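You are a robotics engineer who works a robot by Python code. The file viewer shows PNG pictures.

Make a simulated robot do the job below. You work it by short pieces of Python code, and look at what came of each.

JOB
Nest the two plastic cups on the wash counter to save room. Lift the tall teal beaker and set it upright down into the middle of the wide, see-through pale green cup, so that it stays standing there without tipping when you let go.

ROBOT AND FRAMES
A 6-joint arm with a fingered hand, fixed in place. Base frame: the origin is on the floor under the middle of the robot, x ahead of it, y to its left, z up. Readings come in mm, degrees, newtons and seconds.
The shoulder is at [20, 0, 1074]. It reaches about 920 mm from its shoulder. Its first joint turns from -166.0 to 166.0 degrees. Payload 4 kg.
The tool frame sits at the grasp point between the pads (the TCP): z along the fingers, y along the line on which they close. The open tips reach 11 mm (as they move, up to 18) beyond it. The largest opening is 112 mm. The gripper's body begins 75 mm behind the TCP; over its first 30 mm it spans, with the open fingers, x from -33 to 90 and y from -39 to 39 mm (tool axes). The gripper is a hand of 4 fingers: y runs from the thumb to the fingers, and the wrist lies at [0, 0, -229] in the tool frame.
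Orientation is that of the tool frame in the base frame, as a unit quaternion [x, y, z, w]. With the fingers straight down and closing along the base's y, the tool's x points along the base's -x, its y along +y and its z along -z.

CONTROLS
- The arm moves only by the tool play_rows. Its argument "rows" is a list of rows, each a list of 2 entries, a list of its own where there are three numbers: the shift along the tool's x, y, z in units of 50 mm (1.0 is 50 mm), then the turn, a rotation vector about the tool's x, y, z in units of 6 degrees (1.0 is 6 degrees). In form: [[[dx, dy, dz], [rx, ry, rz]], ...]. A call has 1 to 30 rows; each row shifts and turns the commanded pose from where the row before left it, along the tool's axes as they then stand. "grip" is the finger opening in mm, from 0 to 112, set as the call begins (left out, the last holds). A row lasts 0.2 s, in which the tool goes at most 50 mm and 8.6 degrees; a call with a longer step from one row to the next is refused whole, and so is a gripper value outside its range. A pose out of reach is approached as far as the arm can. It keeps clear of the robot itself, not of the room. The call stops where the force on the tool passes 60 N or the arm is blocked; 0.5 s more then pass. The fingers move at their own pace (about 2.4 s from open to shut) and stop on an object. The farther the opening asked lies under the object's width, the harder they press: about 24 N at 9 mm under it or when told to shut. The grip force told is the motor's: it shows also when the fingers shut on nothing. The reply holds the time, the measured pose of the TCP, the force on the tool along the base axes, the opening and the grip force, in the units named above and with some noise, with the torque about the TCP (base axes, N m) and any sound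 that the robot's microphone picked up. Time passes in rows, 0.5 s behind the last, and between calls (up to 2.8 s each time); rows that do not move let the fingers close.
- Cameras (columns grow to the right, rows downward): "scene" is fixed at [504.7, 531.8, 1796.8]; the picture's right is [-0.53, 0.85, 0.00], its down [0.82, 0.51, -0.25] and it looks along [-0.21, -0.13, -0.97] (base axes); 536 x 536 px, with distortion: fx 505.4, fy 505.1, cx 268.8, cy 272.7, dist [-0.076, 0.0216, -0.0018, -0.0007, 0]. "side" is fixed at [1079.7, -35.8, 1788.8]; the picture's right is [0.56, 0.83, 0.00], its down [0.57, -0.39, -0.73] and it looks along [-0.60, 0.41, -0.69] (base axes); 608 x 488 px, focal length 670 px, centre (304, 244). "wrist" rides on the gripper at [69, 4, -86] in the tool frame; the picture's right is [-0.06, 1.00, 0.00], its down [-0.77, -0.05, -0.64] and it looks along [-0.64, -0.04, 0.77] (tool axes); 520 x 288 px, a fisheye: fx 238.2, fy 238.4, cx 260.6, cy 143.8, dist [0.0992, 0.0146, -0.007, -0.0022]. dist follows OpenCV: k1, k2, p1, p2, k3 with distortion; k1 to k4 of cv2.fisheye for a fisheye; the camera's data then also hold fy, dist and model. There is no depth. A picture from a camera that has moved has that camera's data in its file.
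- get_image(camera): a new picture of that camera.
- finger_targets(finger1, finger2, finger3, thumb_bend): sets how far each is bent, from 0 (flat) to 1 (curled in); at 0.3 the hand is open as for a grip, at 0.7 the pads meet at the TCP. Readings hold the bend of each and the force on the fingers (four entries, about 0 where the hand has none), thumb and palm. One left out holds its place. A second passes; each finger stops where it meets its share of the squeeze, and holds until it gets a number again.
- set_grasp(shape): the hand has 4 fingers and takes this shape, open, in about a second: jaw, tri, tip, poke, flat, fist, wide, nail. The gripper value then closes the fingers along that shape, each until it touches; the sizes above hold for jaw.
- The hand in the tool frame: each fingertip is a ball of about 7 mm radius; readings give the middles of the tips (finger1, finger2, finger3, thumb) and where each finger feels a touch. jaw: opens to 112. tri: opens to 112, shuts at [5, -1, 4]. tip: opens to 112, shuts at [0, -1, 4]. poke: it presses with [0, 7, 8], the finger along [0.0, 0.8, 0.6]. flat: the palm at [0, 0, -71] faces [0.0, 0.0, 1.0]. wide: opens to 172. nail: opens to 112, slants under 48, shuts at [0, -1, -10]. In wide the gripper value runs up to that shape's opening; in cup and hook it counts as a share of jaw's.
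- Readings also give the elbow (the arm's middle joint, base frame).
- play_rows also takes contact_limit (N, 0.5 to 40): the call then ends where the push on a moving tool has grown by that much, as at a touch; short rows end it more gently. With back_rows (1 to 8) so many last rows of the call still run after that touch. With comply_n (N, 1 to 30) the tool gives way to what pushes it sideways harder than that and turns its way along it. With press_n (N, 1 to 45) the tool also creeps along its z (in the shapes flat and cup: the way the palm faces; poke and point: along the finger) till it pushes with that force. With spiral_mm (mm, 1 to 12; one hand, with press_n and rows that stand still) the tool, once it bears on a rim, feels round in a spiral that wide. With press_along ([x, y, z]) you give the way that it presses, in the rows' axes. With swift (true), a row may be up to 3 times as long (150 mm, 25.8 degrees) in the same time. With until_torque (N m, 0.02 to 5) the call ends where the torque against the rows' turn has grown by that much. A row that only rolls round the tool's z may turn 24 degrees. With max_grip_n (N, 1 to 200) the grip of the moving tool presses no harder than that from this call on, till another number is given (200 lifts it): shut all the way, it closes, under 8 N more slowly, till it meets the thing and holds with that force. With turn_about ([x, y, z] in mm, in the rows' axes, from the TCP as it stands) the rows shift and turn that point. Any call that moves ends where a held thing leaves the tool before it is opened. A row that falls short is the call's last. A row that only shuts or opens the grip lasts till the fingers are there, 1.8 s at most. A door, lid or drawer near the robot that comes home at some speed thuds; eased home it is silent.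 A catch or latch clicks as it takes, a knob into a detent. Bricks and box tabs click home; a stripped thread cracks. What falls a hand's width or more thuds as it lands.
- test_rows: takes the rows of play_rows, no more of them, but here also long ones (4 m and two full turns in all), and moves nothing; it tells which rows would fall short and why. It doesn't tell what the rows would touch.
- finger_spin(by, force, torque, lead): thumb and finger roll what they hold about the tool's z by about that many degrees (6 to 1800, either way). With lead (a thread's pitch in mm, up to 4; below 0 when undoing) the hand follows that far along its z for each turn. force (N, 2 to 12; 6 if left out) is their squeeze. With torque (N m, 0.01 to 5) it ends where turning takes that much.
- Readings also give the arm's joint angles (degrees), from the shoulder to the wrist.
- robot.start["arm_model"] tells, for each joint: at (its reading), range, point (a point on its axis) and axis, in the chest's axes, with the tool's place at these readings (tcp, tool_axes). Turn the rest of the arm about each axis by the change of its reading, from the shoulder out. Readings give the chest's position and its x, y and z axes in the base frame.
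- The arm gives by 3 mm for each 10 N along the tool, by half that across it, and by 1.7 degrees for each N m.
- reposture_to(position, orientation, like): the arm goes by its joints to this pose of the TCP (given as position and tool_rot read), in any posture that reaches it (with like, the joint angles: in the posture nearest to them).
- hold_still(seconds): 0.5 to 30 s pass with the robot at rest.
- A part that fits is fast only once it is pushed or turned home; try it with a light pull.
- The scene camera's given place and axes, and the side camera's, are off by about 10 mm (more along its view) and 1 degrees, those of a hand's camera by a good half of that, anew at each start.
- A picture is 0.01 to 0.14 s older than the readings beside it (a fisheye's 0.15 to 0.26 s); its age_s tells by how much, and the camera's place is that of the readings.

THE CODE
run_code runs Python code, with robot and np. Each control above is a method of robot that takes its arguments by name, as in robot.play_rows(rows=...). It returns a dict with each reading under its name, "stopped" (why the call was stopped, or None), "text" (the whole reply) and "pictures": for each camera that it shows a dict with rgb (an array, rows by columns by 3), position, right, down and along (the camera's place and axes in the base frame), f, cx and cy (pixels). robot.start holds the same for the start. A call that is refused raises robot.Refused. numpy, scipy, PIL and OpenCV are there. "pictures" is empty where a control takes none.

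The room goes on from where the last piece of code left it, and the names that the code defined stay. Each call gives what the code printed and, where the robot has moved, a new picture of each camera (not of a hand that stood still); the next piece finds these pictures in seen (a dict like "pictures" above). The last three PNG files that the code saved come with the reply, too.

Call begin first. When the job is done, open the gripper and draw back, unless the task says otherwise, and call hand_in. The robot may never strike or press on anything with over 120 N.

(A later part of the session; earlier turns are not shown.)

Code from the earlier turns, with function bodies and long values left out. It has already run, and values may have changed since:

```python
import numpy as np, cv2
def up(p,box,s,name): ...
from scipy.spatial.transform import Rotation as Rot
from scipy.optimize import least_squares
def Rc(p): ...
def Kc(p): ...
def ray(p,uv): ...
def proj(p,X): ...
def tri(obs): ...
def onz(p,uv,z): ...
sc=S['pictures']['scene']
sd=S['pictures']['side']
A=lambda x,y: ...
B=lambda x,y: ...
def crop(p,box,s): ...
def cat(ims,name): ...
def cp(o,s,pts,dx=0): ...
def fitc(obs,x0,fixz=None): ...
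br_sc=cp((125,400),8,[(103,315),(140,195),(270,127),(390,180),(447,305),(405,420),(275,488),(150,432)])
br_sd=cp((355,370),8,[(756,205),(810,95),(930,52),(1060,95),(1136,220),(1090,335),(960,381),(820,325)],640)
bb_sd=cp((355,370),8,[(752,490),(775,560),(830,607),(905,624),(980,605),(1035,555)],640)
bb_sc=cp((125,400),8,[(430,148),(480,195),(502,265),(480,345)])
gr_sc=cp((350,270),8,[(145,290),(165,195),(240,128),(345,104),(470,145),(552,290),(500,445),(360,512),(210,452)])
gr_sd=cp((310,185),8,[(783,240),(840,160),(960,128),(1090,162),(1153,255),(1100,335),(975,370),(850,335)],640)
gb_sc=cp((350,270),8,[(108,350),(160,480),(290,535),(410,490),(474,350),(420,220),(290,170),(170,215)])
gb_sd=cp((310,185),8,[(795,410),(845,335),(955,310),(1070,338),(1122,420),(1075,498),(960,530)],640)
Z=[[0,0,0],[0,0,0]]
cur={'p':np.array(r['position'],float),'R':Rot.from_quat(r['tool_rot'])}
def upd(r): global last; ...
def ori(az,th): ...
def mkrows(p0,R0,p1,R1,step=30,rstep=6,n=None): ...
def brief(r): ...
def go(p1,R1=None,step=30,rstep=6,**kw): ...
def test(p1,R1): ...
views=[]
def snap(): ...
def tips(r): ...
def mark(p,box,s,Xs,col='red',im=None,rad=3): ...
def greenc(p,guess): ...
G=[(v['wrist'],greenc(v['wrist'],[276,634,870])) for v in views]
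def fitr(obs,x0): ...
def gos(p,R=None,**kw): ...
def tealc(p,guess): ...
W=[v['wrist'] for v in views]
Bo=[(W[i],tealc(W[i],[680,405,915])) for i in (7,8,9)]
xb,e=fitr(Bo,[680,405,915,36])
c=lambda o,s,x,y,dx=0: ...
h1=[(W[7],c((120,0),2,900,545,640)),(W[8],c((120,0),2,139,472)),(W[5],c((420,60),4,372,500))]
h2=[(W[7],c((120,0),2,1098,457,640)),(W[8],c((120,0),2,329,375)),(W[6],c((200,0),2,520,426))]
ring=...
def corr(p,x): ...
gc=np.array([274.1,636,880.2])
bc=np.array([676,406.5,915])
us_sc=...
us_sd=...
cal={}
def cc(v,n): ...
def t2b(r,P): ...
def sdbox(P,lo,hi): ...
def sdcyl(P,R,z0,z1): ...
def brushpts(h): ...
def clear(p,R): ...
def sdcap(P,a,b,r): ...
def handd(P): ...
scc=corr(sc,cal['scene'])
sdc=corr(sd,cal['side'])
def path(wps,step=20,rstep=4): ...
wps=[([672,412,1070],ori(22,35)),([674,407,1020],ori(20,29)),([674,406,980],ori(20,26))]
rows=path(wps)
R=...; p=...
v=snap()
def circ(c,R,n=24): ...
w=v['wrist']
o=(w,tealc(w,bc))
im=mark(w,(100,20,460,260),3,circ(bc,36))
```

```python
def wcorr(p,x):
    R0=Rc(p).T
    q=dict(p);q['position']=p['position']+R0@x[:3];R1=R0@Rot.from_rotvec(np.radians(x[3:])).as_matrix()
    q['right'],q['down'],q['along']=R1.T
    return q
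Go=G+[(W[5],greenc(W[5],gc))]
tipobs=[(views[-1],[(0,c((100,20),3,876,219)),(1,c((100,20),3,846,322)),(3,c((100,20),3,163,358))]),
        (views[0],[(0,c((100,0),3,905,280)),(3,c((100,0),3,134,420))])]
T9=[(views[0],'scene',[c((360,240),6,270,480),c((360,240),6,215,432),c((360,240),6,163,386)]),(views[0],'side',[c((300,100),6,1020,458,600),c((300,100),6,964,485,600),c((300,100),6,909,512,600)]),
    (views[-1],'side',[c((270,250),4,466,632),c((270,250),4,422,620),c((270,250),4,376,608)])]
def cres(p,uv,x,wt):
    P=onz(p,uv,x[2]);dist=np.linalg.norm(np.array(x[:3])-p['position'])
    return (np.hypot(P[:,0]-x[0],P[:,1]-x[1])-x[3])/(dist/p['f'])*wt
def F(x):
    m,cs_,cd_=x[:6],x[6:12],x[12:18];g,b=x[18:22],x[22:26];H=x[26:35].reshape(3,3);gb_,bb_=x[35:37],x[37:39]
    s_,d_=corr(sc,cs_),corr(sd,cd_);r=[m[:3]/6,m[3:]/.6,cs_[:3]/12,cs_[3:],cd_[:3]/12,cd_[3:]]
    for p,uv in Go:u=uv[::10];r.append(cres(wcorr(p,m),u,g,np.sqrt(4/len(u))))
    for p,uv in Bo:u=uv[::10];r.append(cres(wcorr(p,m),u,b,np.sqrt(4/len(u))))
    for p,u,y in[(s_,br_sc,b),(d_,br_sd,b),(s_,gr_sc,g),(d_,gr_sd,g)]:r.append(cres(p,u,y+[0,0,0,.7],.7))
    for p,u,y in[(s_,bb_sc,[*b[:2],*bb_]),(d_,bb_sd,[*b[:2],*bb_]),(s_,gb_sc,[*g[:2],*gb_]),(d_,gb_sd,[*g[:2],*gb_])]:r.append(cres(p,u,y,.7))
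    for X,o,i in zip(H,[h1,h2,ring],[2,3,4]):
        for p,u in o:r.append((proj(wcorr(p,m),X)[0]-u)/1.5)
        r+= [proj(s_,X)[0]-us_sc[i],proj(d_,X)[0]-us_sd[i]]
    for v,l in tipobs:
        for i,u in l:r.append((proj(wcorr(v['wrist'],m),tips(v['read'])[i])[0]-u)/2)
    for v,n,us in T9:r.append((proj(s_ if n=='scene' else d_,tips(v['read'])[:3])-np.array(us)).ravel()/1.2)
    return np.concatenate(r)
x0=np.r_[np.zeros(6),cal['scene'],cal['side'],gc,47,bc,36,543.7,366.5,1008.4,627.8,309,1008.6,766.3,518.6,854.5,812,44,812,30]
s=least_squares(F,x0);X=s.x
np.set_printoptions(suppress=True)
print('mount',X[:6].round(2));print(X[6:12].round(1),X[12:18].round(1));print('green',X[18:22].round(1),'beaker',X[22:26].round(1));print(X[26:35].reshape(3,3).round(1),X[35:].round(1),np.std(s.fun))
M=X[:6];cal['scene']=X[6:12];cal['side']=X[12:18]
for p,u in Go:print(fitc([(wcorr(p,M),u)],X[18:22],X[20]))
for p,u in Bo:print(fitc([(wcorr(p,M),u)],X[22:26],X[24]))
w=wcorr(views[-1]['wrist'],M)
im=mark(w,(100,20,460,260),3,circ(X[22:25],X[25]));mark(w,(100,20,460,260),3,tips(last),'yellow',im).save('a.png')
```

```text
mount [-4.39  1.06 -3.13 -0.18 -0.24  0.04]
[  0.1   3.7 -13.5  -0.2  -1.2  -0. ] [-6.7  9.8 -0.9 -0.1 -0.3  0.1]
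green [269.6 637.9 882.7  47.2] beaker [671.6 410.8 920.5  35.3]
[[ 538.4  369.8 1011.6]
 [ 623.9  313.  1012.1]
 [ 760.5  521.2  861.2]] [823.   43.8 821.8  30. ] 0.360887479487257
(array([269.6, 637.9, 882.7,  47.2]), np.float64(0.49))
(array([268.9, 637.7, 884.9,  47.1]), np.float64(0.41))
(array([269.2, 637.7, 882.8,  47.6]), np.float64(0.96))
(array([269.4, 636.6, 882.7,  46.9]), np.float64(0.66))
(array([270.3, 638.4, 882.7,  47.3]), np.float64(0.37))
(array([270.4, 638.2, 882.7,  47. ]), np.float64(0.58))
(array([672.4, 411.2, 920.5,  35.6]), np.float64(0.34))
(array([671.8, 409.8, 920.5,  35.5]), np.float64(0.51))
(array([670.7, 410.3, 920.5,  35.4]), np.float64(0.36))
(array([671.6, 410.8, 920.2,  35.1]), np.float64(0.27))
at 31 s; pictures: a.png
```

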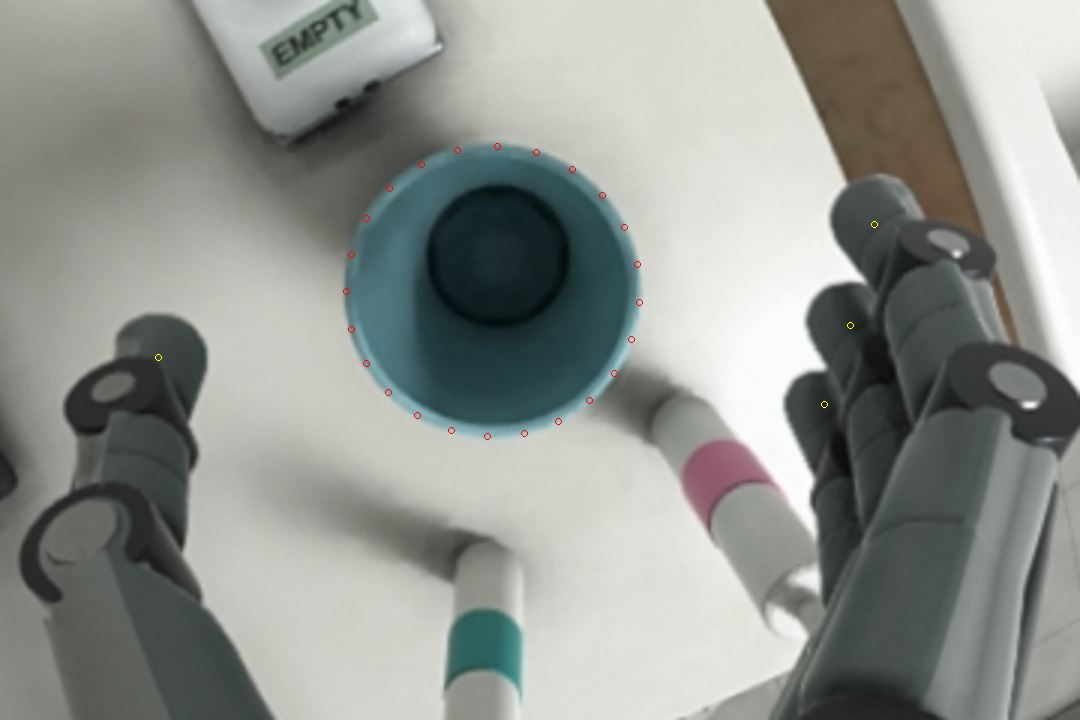

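```python
gc=X[18:21].copy();bc=X[22:25].copy()
BR=[brushpts(X[26:29]),brushpts(X[29:32])]
for P,_ in BR:P[:,2]+=3
Rg=ori(20,24);pg=np.array([670.1,409.5,907.5])
print([clear(pg+[0,0,d],Rg) for d in(60,40,20,0)])
print(test(pg+[0,0,35],Rg),test(pg,Rg))
gos(pg+[0,0,35],Rg,step=6,rstep=1,contact_limit=4)
v=snap();w=wcorr(v['wrist'],M)
print(fitc([(w,tealc(w,bc))],X[22:26],X[24]))
im=mark(w,(100,20,460,260),3,circ(bc,35.5));mark(w,(100,20,460,260),3,tips(last),'yellow',im).save('a.png')
cat([crop(v['side'],(270,270,470,470),4)],'b.png')
```

```text
[[35.0, 23.0], [27.0, 16.0], [23.0, 15.0], [23.0, 15.0]]
every row is in reach
fingertips at the last pose, as now bent (base frame): [[708.0, 360.0, 946.0], [691.0, 355.0, 938.0], [675.0, 349.0, 930.0], [651.0, 464.0, 938.0]] every row is in reach
fingertips at the last pose, as now bent (base frame): [[708.0, 360.0, 910.0], [691.0, 354.0, 903.0], [675.0, 348.0, 895.0], [651.0, 464.0, 903.0]]
{'stopped': None, 'clock': 33.5, 'position': [670.4, 408.3, 941.6], 'tool_rot': [0.964, 0.168, 0.204, -0.034], 'ft_force': [-0.3, 0.9, 0.7], 'mean force': None, 'torque': [-0.02, 0.0, 0.02], 'grip_width': 101.3, 'grip_force': 0.0, 'joint angles': [-35.1, 69.2, 0.0, 33.0, 10.8, 54.3, 95.2]}
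  settled [670.4, 408.3, 941.5] [-0.22, 0.08, 0.04]
(array([671.2, 410.1, 919.3,  35.3]), np.float64(0.42))
at 34 s; pictures: scene, wrist, side, a.png, b.png
```

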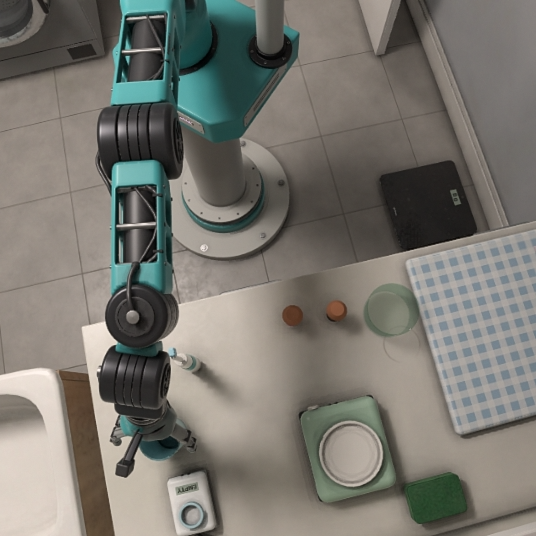

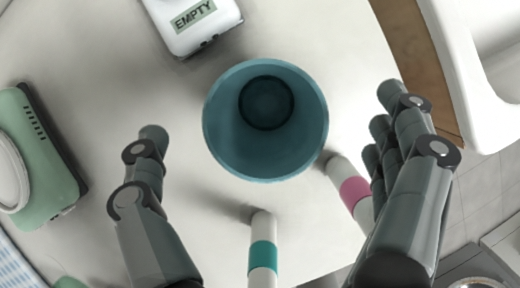

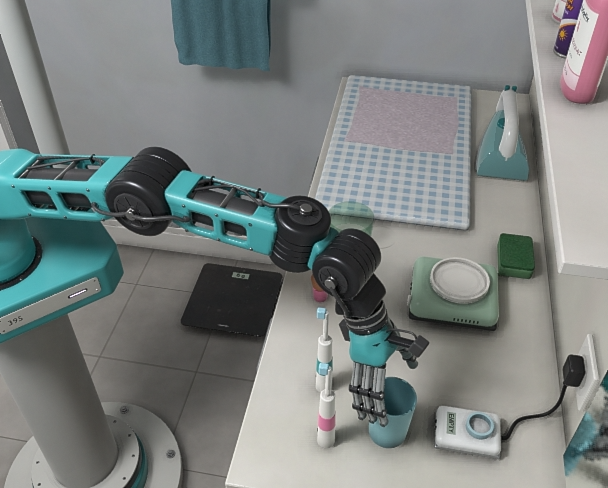

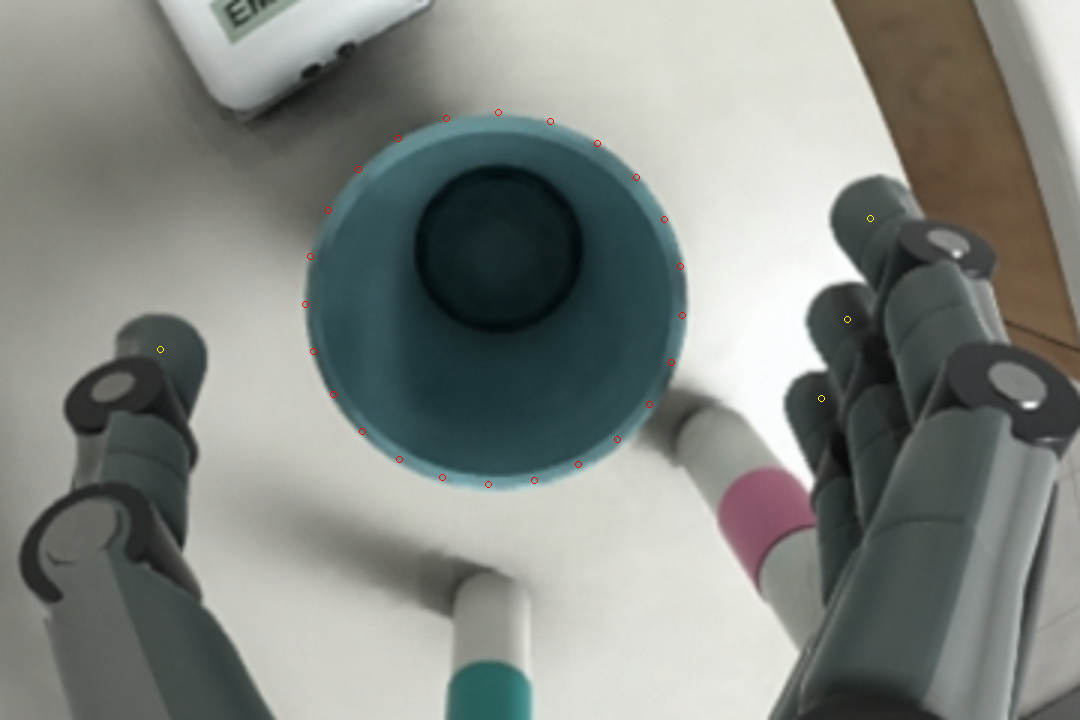

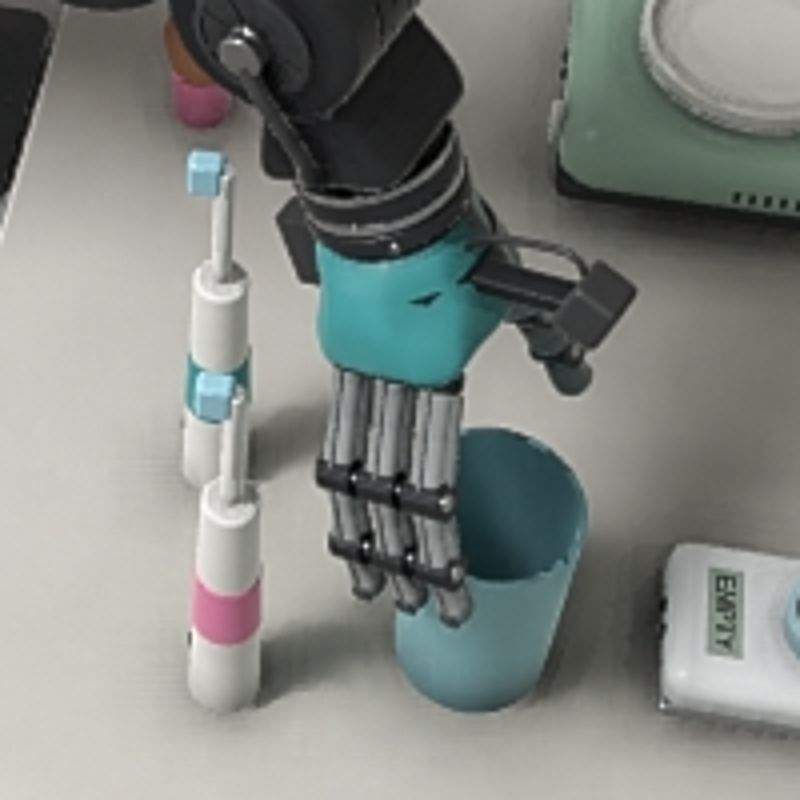

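```python
gos(pg+[0,0,14],Rg,step=4,rstep=1,contact_limit=3)
v=snap();i1=crop(v['side'],(280,280,450,460),4)
gos(pg,Rg,step=3,rstep=1,contact_limit=3)
v=snap();w=wcorr(v['wrist'],M)
im=mark(w,(100,20,460,260),3,circ(bc,35.5));mark(w,(100,20,460,260),3,tips(last),'yellow',im).save('a.png')
cat([i1,crop(v['side'],(280,280,450,460),4)],'b.png')
print(tips(last).round(1))
```

```text
{'stopped': None, 'clock': 35.7, 'position': [670.0, 409.1, 919.9], 'tool_rot': [0.963, 0.17, 0.206, -0.036], 'ft_force': [0.0, 0.4, -0.4], 'mean force': None, 'torque': [0.03, 0.02, 0.01], 'grip_width': 101.3, 'grip_force': 0.0, 'joint angles': [-35.1, 69.8, 0.0, 35.5, 9.9, 50.9, 96.1]}
  settled [670.1, 409.2, 920.1] [-0.2, 0.4, 0.13]
{'stopped': None, 'clock': 37.5, 'position': [670.2, 411.0, 909.5], 'tool_rot': [0.963, 0.17, 0.206, -0.036], 'ft_force': [-0.6, 0.6, 0.1], 'mean force': None, 'torque': [0.01, 0.04, 0.0], 'grip_width': 101.3, 'grip_force': 0.0, 'joint angles': [-35.1, 70.6, 0.0, 36.0, 9.6, 49.6, 96.4]}
  settled [670.2, 411.0, 909.6] [0.18, -0.19, 0.13]
[[707.5 363.5 913.8]
 [691.3 357.2 906.6]
 [675.7 351.4 898.8]
 [651.8 467.4 906.4]]
at 38 s; pictures: scene, wrist, side, a.png, b.png
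```

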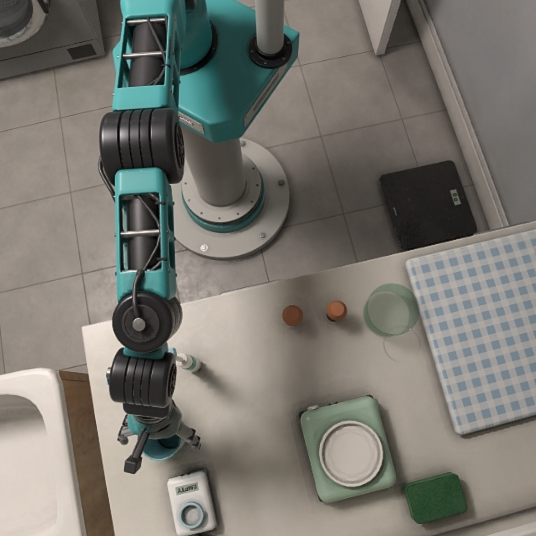

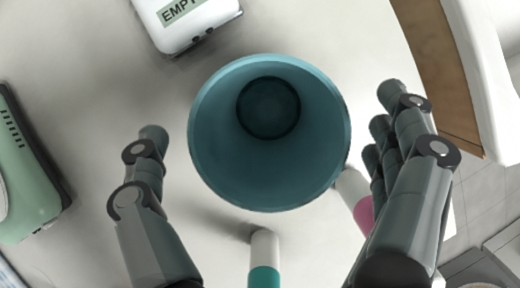

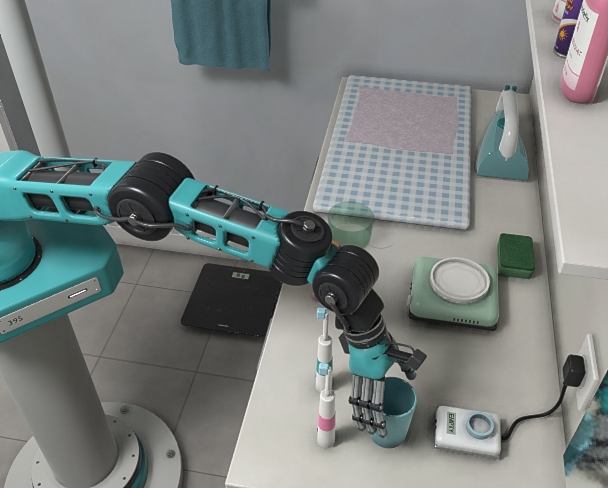

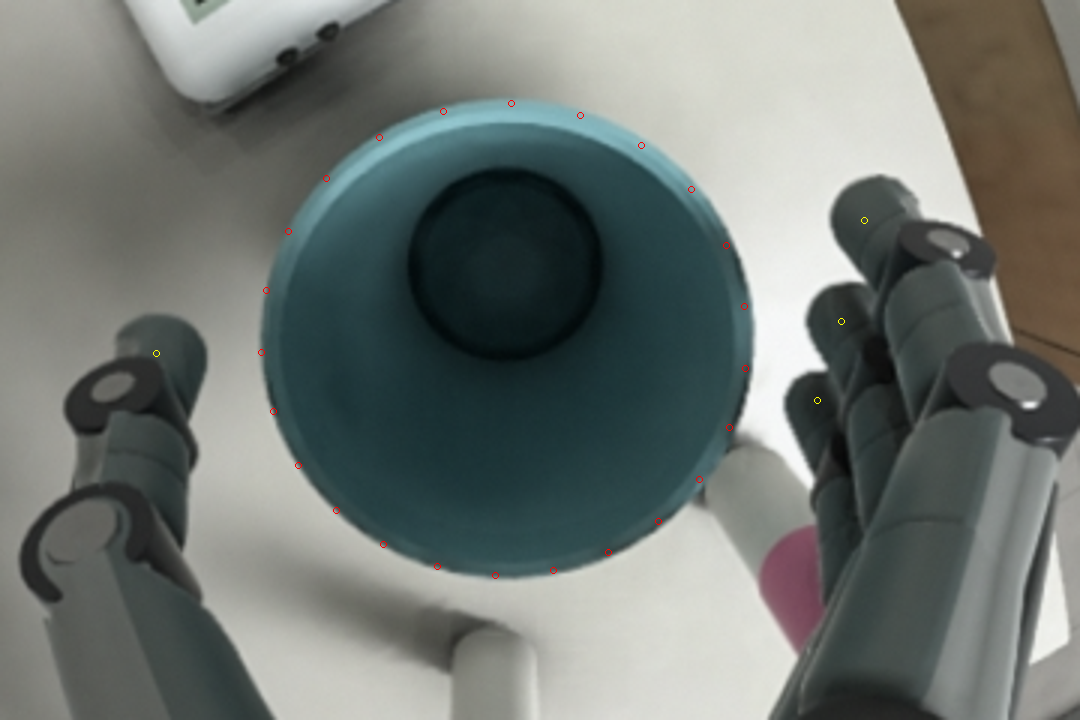

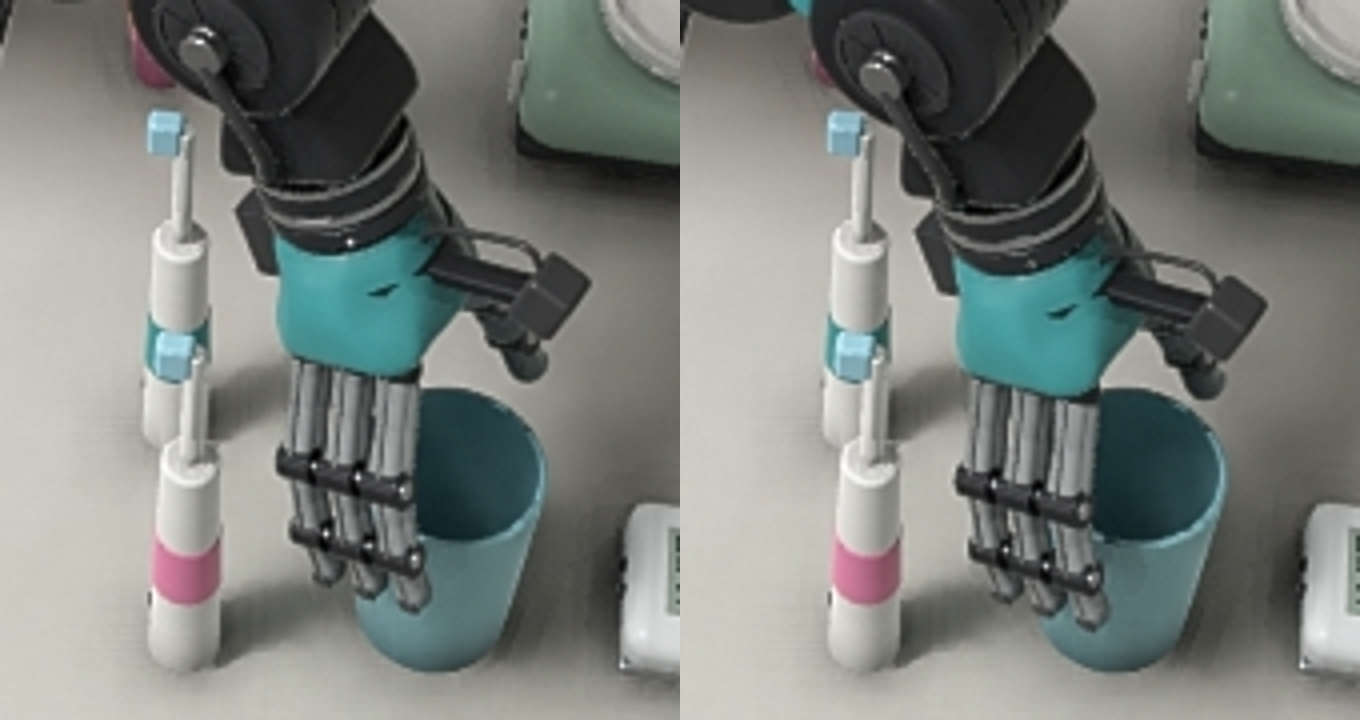

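```python
gos(cur['p']+[0.2,-1.5,-2.5],None,step=2)
r=robot.play_rows(rows=[Z]*4,grip=82,max_grip_n=7);upd(r);brief(r)
r=robot.play_rows(rows=[Z]*12,grip=55,max_grip_n=7);upd(r);print(r['text'])
v=snap();w=wcorr(v['wrist'],M)
im=mark(w,(100,20,460,260),3,circ(bc,35.5));mark(w,(100,20,460,260),3,tips(last),'yellow',im).save('a.png')
cat([crop(v['side'],(280,280,450,460),4)],'b.png')
print(tips(last).round(1))
```

```text
{'stopped': None, 'clock': 38.8, 'position': [669.4, 408.5, 905.6], 'tool_rot': [0.963, 0.17, 0.206, -0.036], 'ft_force': [0.8, 0.5, -0.2], 'mean force': None, 'torque': [0.0, 0.0, 0.0], 'grip_width': 101.3, 'grip_force': 0.1, 'joint angles': [-34.9, 70.4, 0.0, 37.1, 9.3, 48.7, 96.5]}
  settled [669.5, 408.5, 905.9] [0.12, 0.14, -0.02]
{'stopped': None, 'clock': 41.1, 'position': [669.5, 408.6, 905.9], 'tool_rot': [0.963, 0.17, 0.206, -0.036], 'ft_force': [-0.1, 0.4, 0.2], 'mean force': [-0.23, 0.01, 0.07], 'torque': [-0.02, 0.0, 0.01], 'grip_width': 82.3, 'grip_force': 0.1, 'joint angles': [-34.9, 70.4, 0.0, 37.1, 9.3, 48.7, 96.5]}
clock: 44.3
position: [669.5, 408.5, 905.8]
tool_rot: [0.963, 0.17, 0.207, -0.035]
ft_force: [-0.2, -0.1, -0.6]
mean force: [0.12, -0.15, -0.07]
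torque: [-0.02, -0.01, 0.0]
grip_width: 61.7
grip_force: 6.9
shape: jaw
bend: [0.5, 0.48, 0.51, 0.47]
finger forces: [2.3, 3.8, 1.4, 0.0, 7.2, 0.1]
fingertips: [[18.2, 34.6, 5.0], [0.2, 37.9, 5.0], [-18.6, 34.7, 6.2], [-0.1, -42.7, 3.1]]
touch: [[18.0, 30.5, 4.4], [1.2, 33.2, 5.8], [-16.2, 29.2, 6.1], [0.5, -37.3, 2.7]]
joint angles: [-34.9, 70.4, 0.0, 37.1, 9.4, 48.8, 96.5]
elbow: [327.7, 217.8, 1171.3]
joints allow a turn about the tool's z of: [70.0, -270.0]
chest position: [0.1, -0.4, 1074.6]
chest axes: [[1.0, 0.0, 0.0], [0.0, 1.0, 0.0], [0.0, 0.0, 1.0]]
[[698.8 382.4 908.8]
 [684.6 373.6 901.4]
 [667.8 370.9 892.6]
 [656.  449.  902.8]]
at 44 s; pictures: scene, wrist, side, a.png, b.png
```

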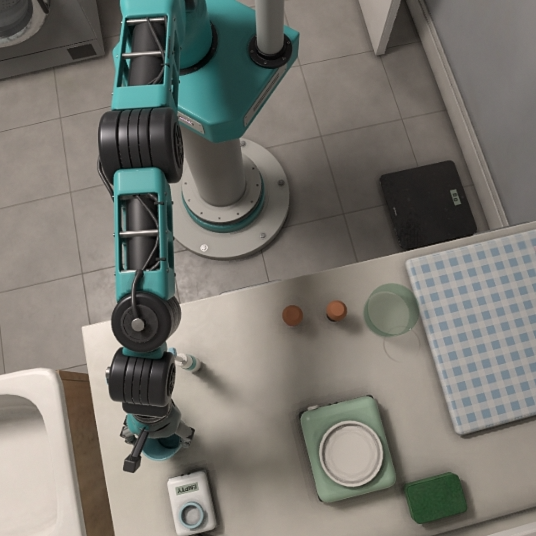

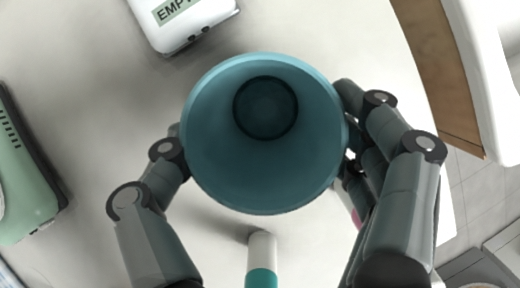

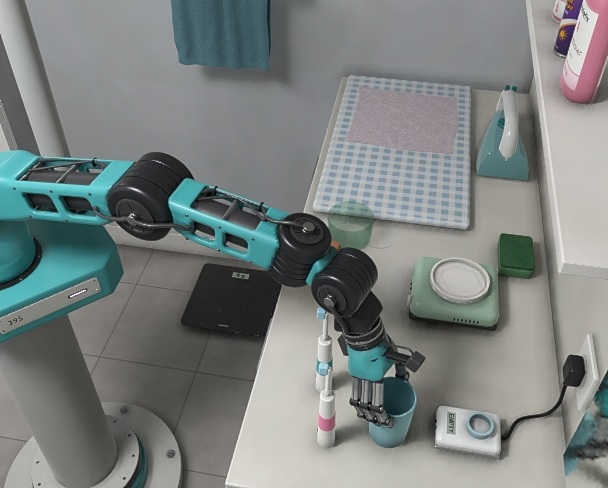

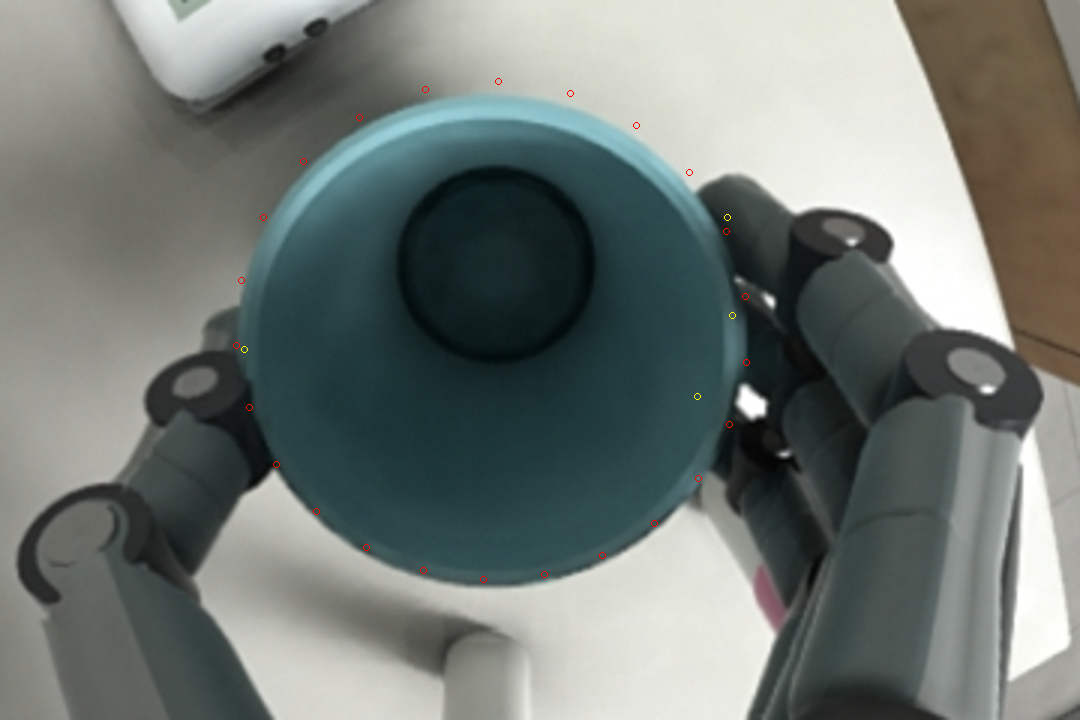

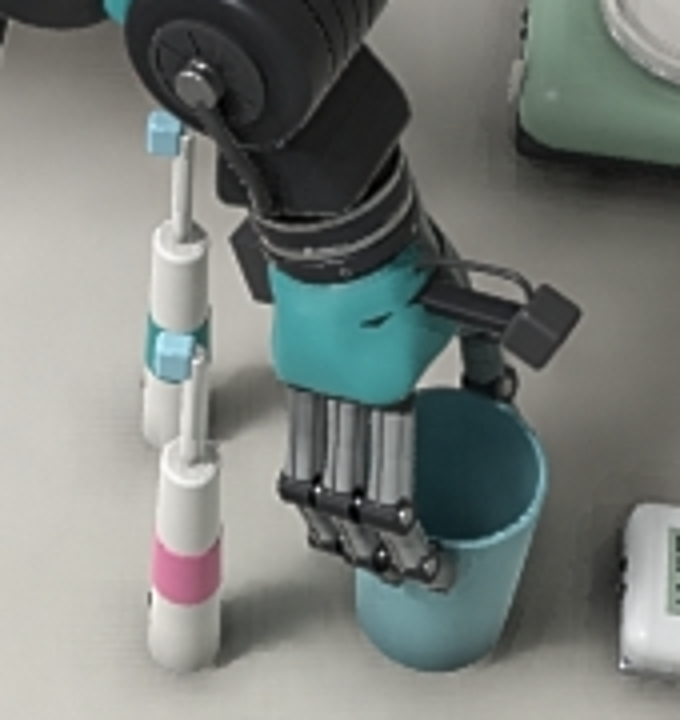

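```python
grasp=dict(p=cur['p'].copy(),R=cur['R'],view=views[-1])
print(test(cur['p']+[0,0,50],None or cur['R']))
gos(cur['p']+[0.5,0.5,12],None,step=3)
gos(cur['p']+[0,0,38],None,step=6)
print(last['text'])
v=snap()
cat([crop(grasp['view']['wrist'],(150,30,390,240),3),crop(v['wrist'],(150,30,390,240),3)],'a.png')
cat([crop(v['side'],(280,260,450,460),4)],'b.png')
```

```text
every row is in reach
fingertips at the last pose, as now bent (base frame): [[701.0, 383.0, 960.0], [686.0, 374.0, 952.0], [668.0, 372.0, 944.0], [657.0, 450.0, 954.0]]
{'stopped': None, 'clock': 45.8, 'position': [670.9, 410.1, 918.0], 'tool_rot': [0.963, 0.17, 0.206, -0.035], 'ft_force': [-0.3, 0.1, -1.0], 'mean force': None, 'torque': [0.02, 0.01, -0.03], 'grip_width': 61.7, 'grip_force': 6.2, 'joint angles': [-35.0, 70.3, 0.0, 35.1, 9.8, 50.8, 96.0]}
  settled [671.0, 410.1, 918.0] [-0.05, 0.59, -0.18]
{'stopped': None, 'clock': 48.0, 'position': [670.4, 409.3, 955.9], 'tool_rot': [0.963, 0.17, 0.206, -0.036], 'ft_force': [-0.3, -0.9, -0.2], 'mean force': None, 'torque': [0.0, -0.02, -0.02], 'grip_width': 61.7, 'grip_force': 7.2, 'joint angles': [-35.2, 68.6, 0.0, 31.7, 11.2, 55.8, 94.6]}
  settled [670.4, 409.3, 955.7] [-0.16, -0.03, -0.41]
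clock: 48.5
position: [670.4, 409.3, 955.7]
tool_rot: [0.963, 0.17, 0.206, -0.036]
ft_force: [0.1, 0.2, -0.8]
mean force: [-0.16, -0.03, -0.41]
torque: [-0.01, -0.05, -0.04]
grip_width: 61.7
grip_force: 7.1
shape: jaw
bend: [0.5, 0.48, 0.51, 0.47]
finger forces: [2.3, 3.7, 1.4, 0.1, 7.5, 0.0]
fingertips: [[18.2, 34.6, 5.0], [0.2, 37.9, 5.0], [-18.6, 34.7, 6.2], [-0.1, -42.7, 3.1]]
touch: [[18.5, 29.8, 3.6], [0.6, 33.1, 5.2], [-16.2, 29.4, 6.2], [1.0, -37.0, 3.2]]
joint angles: [-35.2, 68.6, 0.0, 31.7, 11.2, 55.8, 94.6]
elbow: [328.1, 218.2, 1179.5]
chest position: [0.1, -0.4, 1074.6]
chest axes: [[1.0, 0.0, 0.0], [0.0, 1.0, 0.0], [0.0, 0.0, 1.0]]
at 49 s; pictures: scene, wrist, side, a.png, b.png
```

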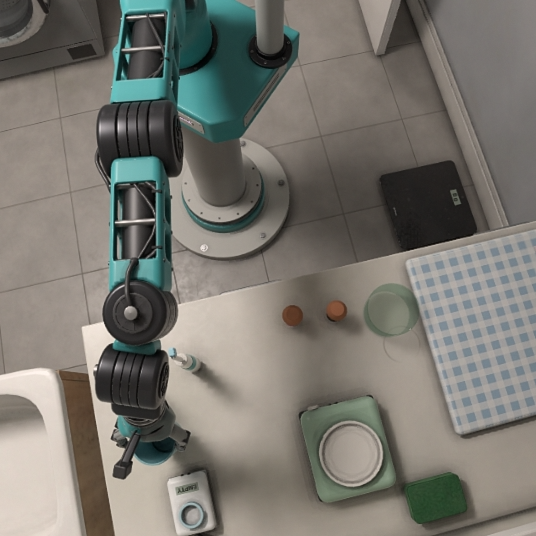

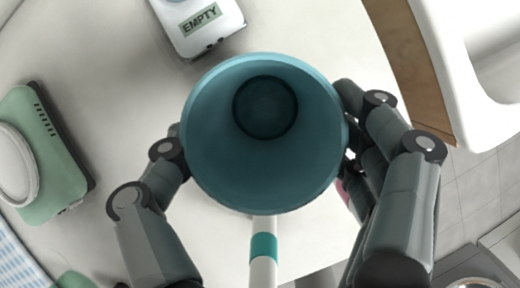

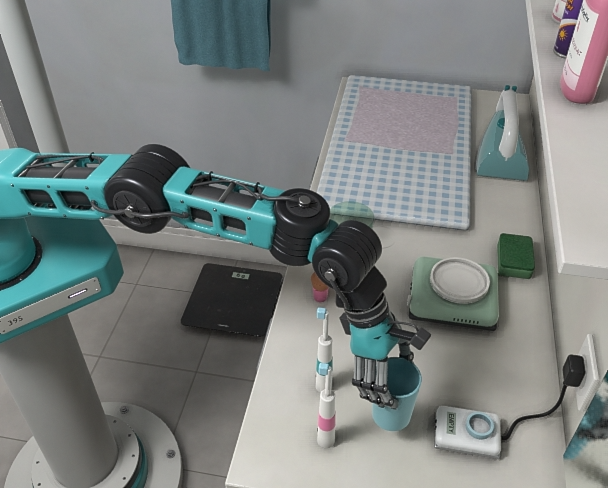

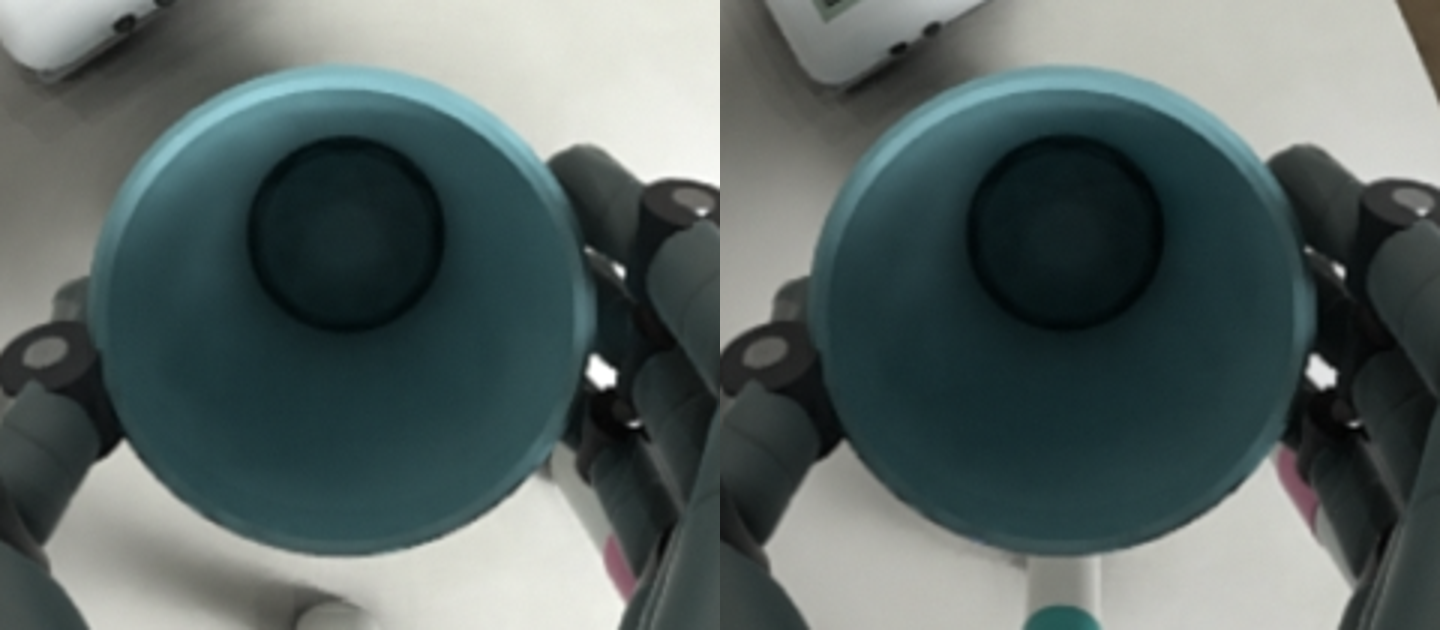

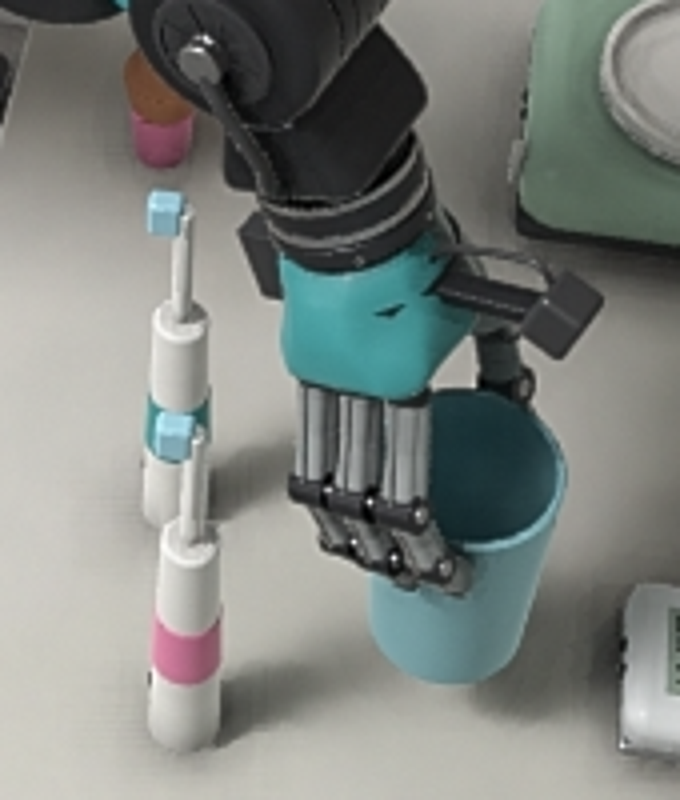

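```python
def bclear(p):
    out=[]
    for P,rr in BR:out.append(float((sdcyl(P-p,37,-86,16)-rr).min().round()))
    return out
wps=[([662,424,985],ori(22,24)),([625,470,1015],ori(30,24)),([540,550,1020],ori(45,24)),([400,620,1020],ori(58,24)),([270,638,1010],ori(66,24))]
rows=path(wps,step=15,rstep=2);print(len(rows))
print(robot.test_rows(rows=path(wps,step=25,rstep=4))['text'])
p,R=cur['p'],cur['R']
for d,t in rows[:18]:
    p=p+R.apply(np.array(d)*50);R=R*Rot.from_rotvec(np.radians(np.array(t)*6));print(p.round(),clear(p,R),bclear(p))
```

```text
36
every row is in reach
fingertips at the last pose, as now bent (base frame): [[310.0, 642.0, 1014.0], [306.0, 624.0, 1007.0], [295.0, 610.0, 999.0], [232.0, 657.0, 1009.0]]
[668. 414. 965.] [34.0, 24.0] [77.0, 50.0]
[665. 419. 975.] [37.0, 29.0] [76.0, 54.0]
[662. 424. 985.] [40.0, 33.0] [75.0, 57.0]
[655. 433. 991.] [41.0, 38.0] [72.0, 64.0]
[647. 442. 997.] [42.0, 45.0] [70.0, 72.0]
[ 640.  452. 1003.] [47.0, 54.0] [69.0, 81.0]
[ 632.  461. 1009.] [53.0, 63.0] [70.0, 89.0]
[ 625.  470. 1015.] [60.0, 73.0] [71.0, 99.0]
[ 614.  480. 1016.] [65.0, 83.0] [73.0, 109.0]
[ 604.  490. 1016.] [68.0, 93.0] [76.0, 121.0]
[ 593.  500. 1017.] [69.0, 104.0] [81.0, 132.0]
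[ 583.  510. 1018.] [73.0, 115.0] [87.0, 145.0]
[ 572.  520. 1018.] [78.0, 127.0] [94.0, 157.0]
[ 561.  530. 1019.] [84.0, 139.0] [103.0, 170.0]
[ 551.  540. 1019.] [92.0, 152.0] [112.0, 183.0]
[ 540.  550. 1020.] [101.0, 165.0] [122.0, 196.0]
[ 527.  556. 1020.] [107.0, 175.0] [129.0, 206.0]
[ 515.  563. 1020.] [115.0, 186.0] [137.0, 217.0]
at 49 s; pictures: scene, wrist, side
```

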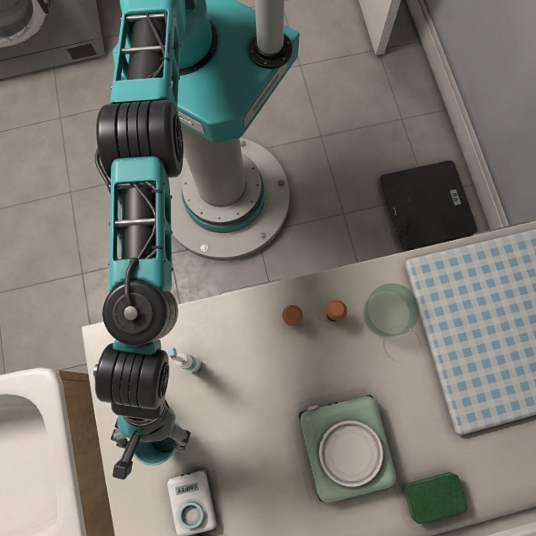

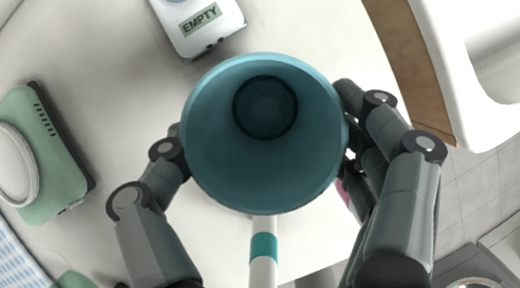

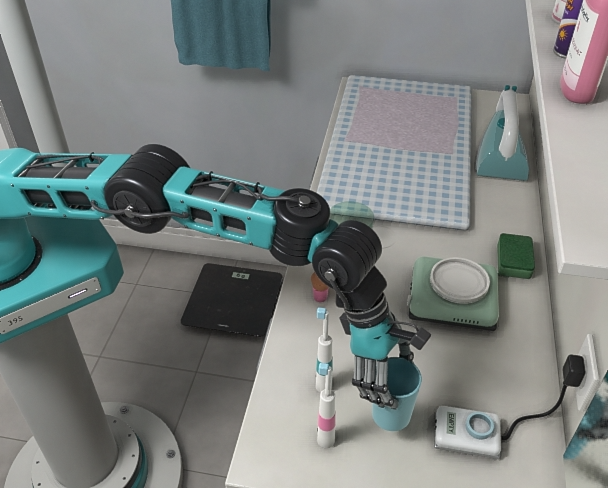

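```python
AZ=72;Rp=ori(AZ,24);a=np.array([np.cos(np.radians(AZ)),np.sin(np.radians(AZ)),0]);yt=Rp.apply([0,1,0])
pp=np.array([gc[0],gc[1],0])-2.7*a+1.7*yt;print(pp)
r=robot.play_rows(rows=path(wps[:3],step=12,rstep=2));upd(r);brief(r)
if not r['stopped']:
    r=robot.hold_still(seconds=0.5);upd(r)
    r=robot.play_rows(rows=path([wps[3],(pp+[0,0,1010],Rp)],step=15,rstep=2));upd(r);brief(r)
    r=robot.hold_still(seconds=0.5);upd(r);print(r['text'])
v=snap()
cat([crop(v['wrist'],(150,30,390,240),3),crop(v['side'],(300,120,410,270),5)],'a.png')
```

```text
[270.36248068 634.77387119   0.        ]
{'stopped': None, 'clock': 52.8, 'position': [541.1, 549.1, 1021.7], 'tool_rot': [0.904, 0.374, 0.19, -0.08], 'ft_force': [0.3, 0.2, -0.5], 'mean force': None, 'torque': [0.03, -0.02, -0.01], 'grip_width': 61.5, 'grip_force': 6.9, 'joint angles': [-46.9, 62.0, 0.0, 33.8, 1.4, 60.3, 90.6]}
{'stopped': None, 'clock': 57.6, 'position': [269.0, 634.5, 1007.8], 'tool_rot': [0.789, 0.577, 0.17, -0.122], 'ft_force': [0.2, 0.1, 0.0], 'mean force': None, 'torque': [0.01, 0.01, 0.02], 'grip_width': 61.5, 'grip_force': 7.3, 'joint angles': [-67.7, 45.3, 0.0, 71.8, -2.2, 38.8, 87.2]}
clock: 58.1
position: [269.3, 634.5, 1007.9]
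tool_rot: [0.789, 0.577, 0.17, -0.122]
ft_force: [0.5, -0.7, -1.2]
mean force: [-0.1, 0.09, -0.82]
torque: [0.03, 0.0, -0.04]
grip_width: 61.5
grip_force: 7.3
shape: jaw
bend: [0.5, 0.48, 0.51, 0.47]
finger forces: [2.3, 3.7, 1.3, 0.0, 7.2, 0.0]
fingertips: [[18.2, 34.6, 5.0], [0.2, 37.9, 5.0], [-19.1, 32.6, 5.5], [-0.1, -42.7, 3.1]]
touch: [[17.7, 30.2, 3.9], [1.8, 33.2, 4.4], [-15.8, 28.6, 6.4], [0.5, -36.5, 2.5]]
joint angles: [-67.7, 45.3, 0.0, 71.7, -2.2, 38.8, 87.2]
elbow: [136.2, 280.7, 1323.5]
chest position: [0.1, -0.4, 1074.6]
chest axes: [[1.0, 0.0, 0.0], [0.0, 1.0, 0.0], [0.0, 0.0, 1.0]]
at 58 s; pictures: scene, wrist, side, a.png
```

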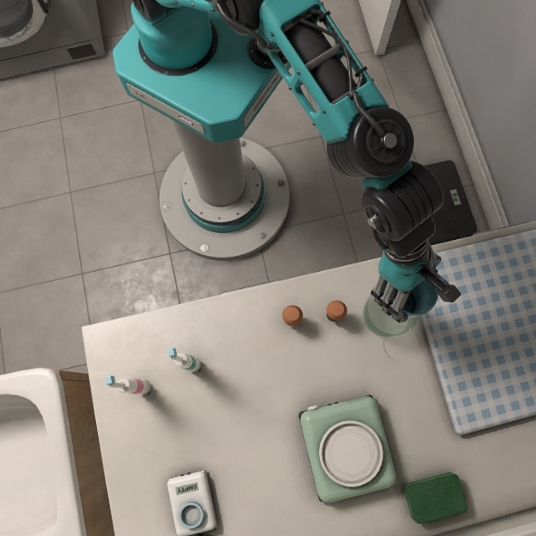

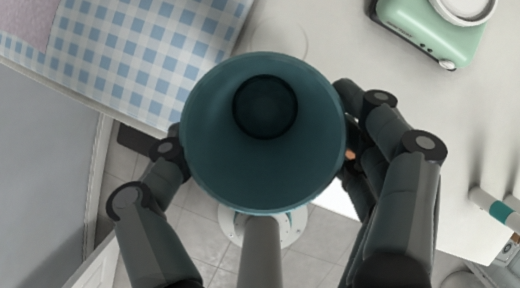

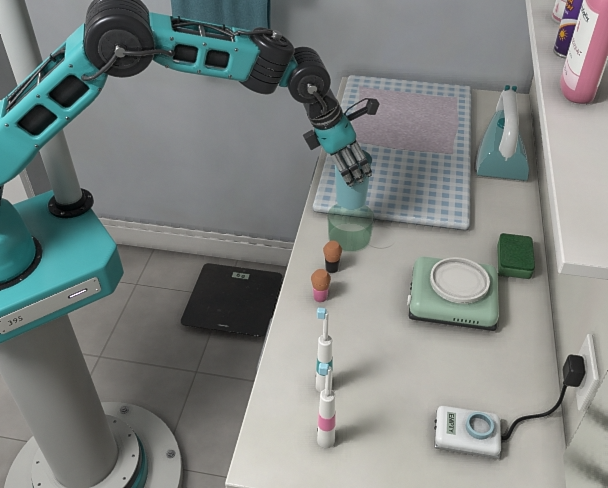

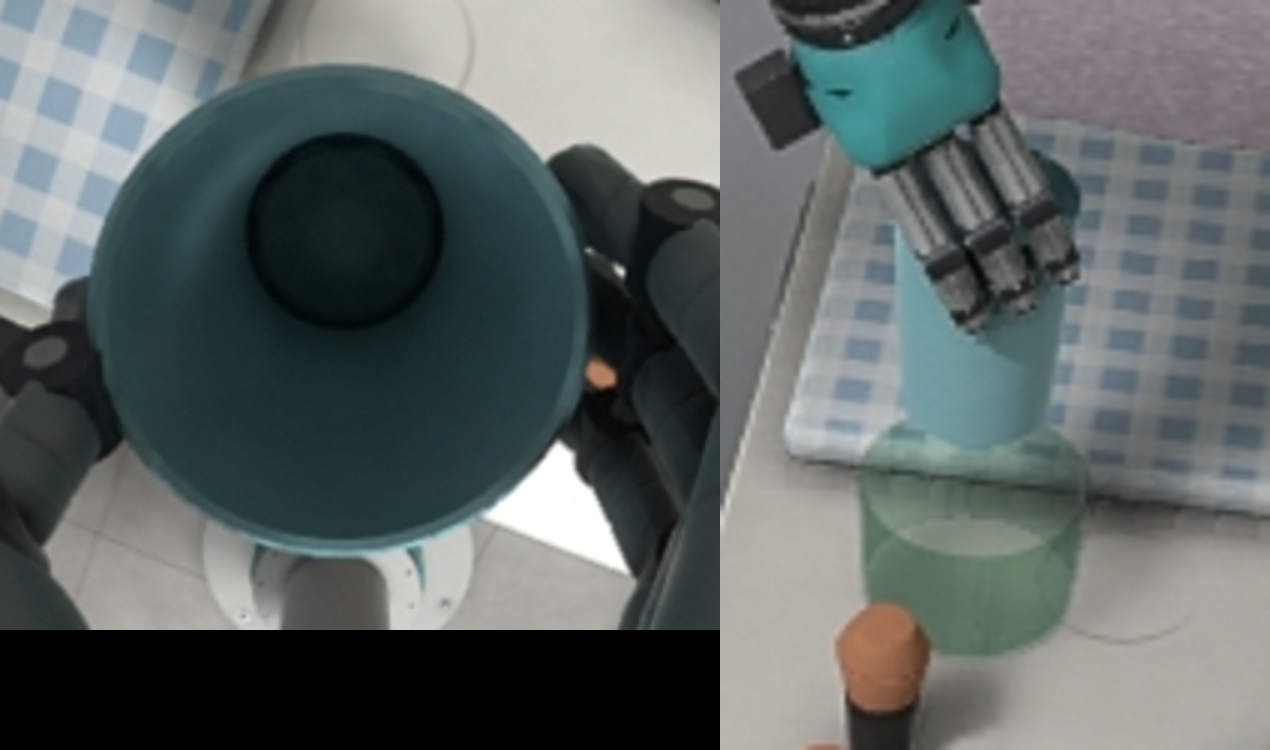

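```python
gos(pp+[0,0,966],Rp,step=5,rstep=1,contact_limit=3)
def held(r):
    p=np.array(r['position']);R=Rot.from_quat(r['tool_rot'])
    loc=grasp['R'].inv().apply(np.array([[bc[0],bc[1],920.5],[bc[0],bc[1],821.5]])-grasp['p'])
    return p+R.apply(loc)
def show(v,name='a.png'):
    t,b=held(v['read']);print('beaker top/bottom',t.round(1),b.round(1),'green',gc.round(1))
    ims=[]
    for n,box,s in[('scene',(350,265,450,355),7),('side',(310,160,390,260),7)]:
        p=cc(v,n);im=mark(p,box,s,circ(gc,47.5),'red',rad=2);mark(p,box,s,circ(b,30),'blue',im,rad=2);mark(p,box,s,circ(t,35.5),'yellow',im,rad=2);ims.append(im)
    cat(ims,name)
v=snap();show(v)
```

```text
{'stopped': None, 'clock': 60.4, 'position': [271.2, 635.0, 966.1], 'tool_rot': [0.791, 0.575, 0.168, -0.123], 'ft_force': [0.1, -0.1, -0.7], 'mean force': None, 'torque': [-0.03, -0.05, -0.01], 'grip_width': 61.5, 'grip_force': 7.3, 'joint angles': [-67.6, 48.3, 0.0, 74.0, -2.2, 33.8, 87.2]}
  settled [271.1, 634.9, 966.3] [0.15, -0.09, -0.72]
beaker top/bottom [270.7 638.  981. ] [270.2 637.8 882. ] green [269.6 637.9 882.7]
at 61 s; pictures: scene, wrist, side, a.png
```

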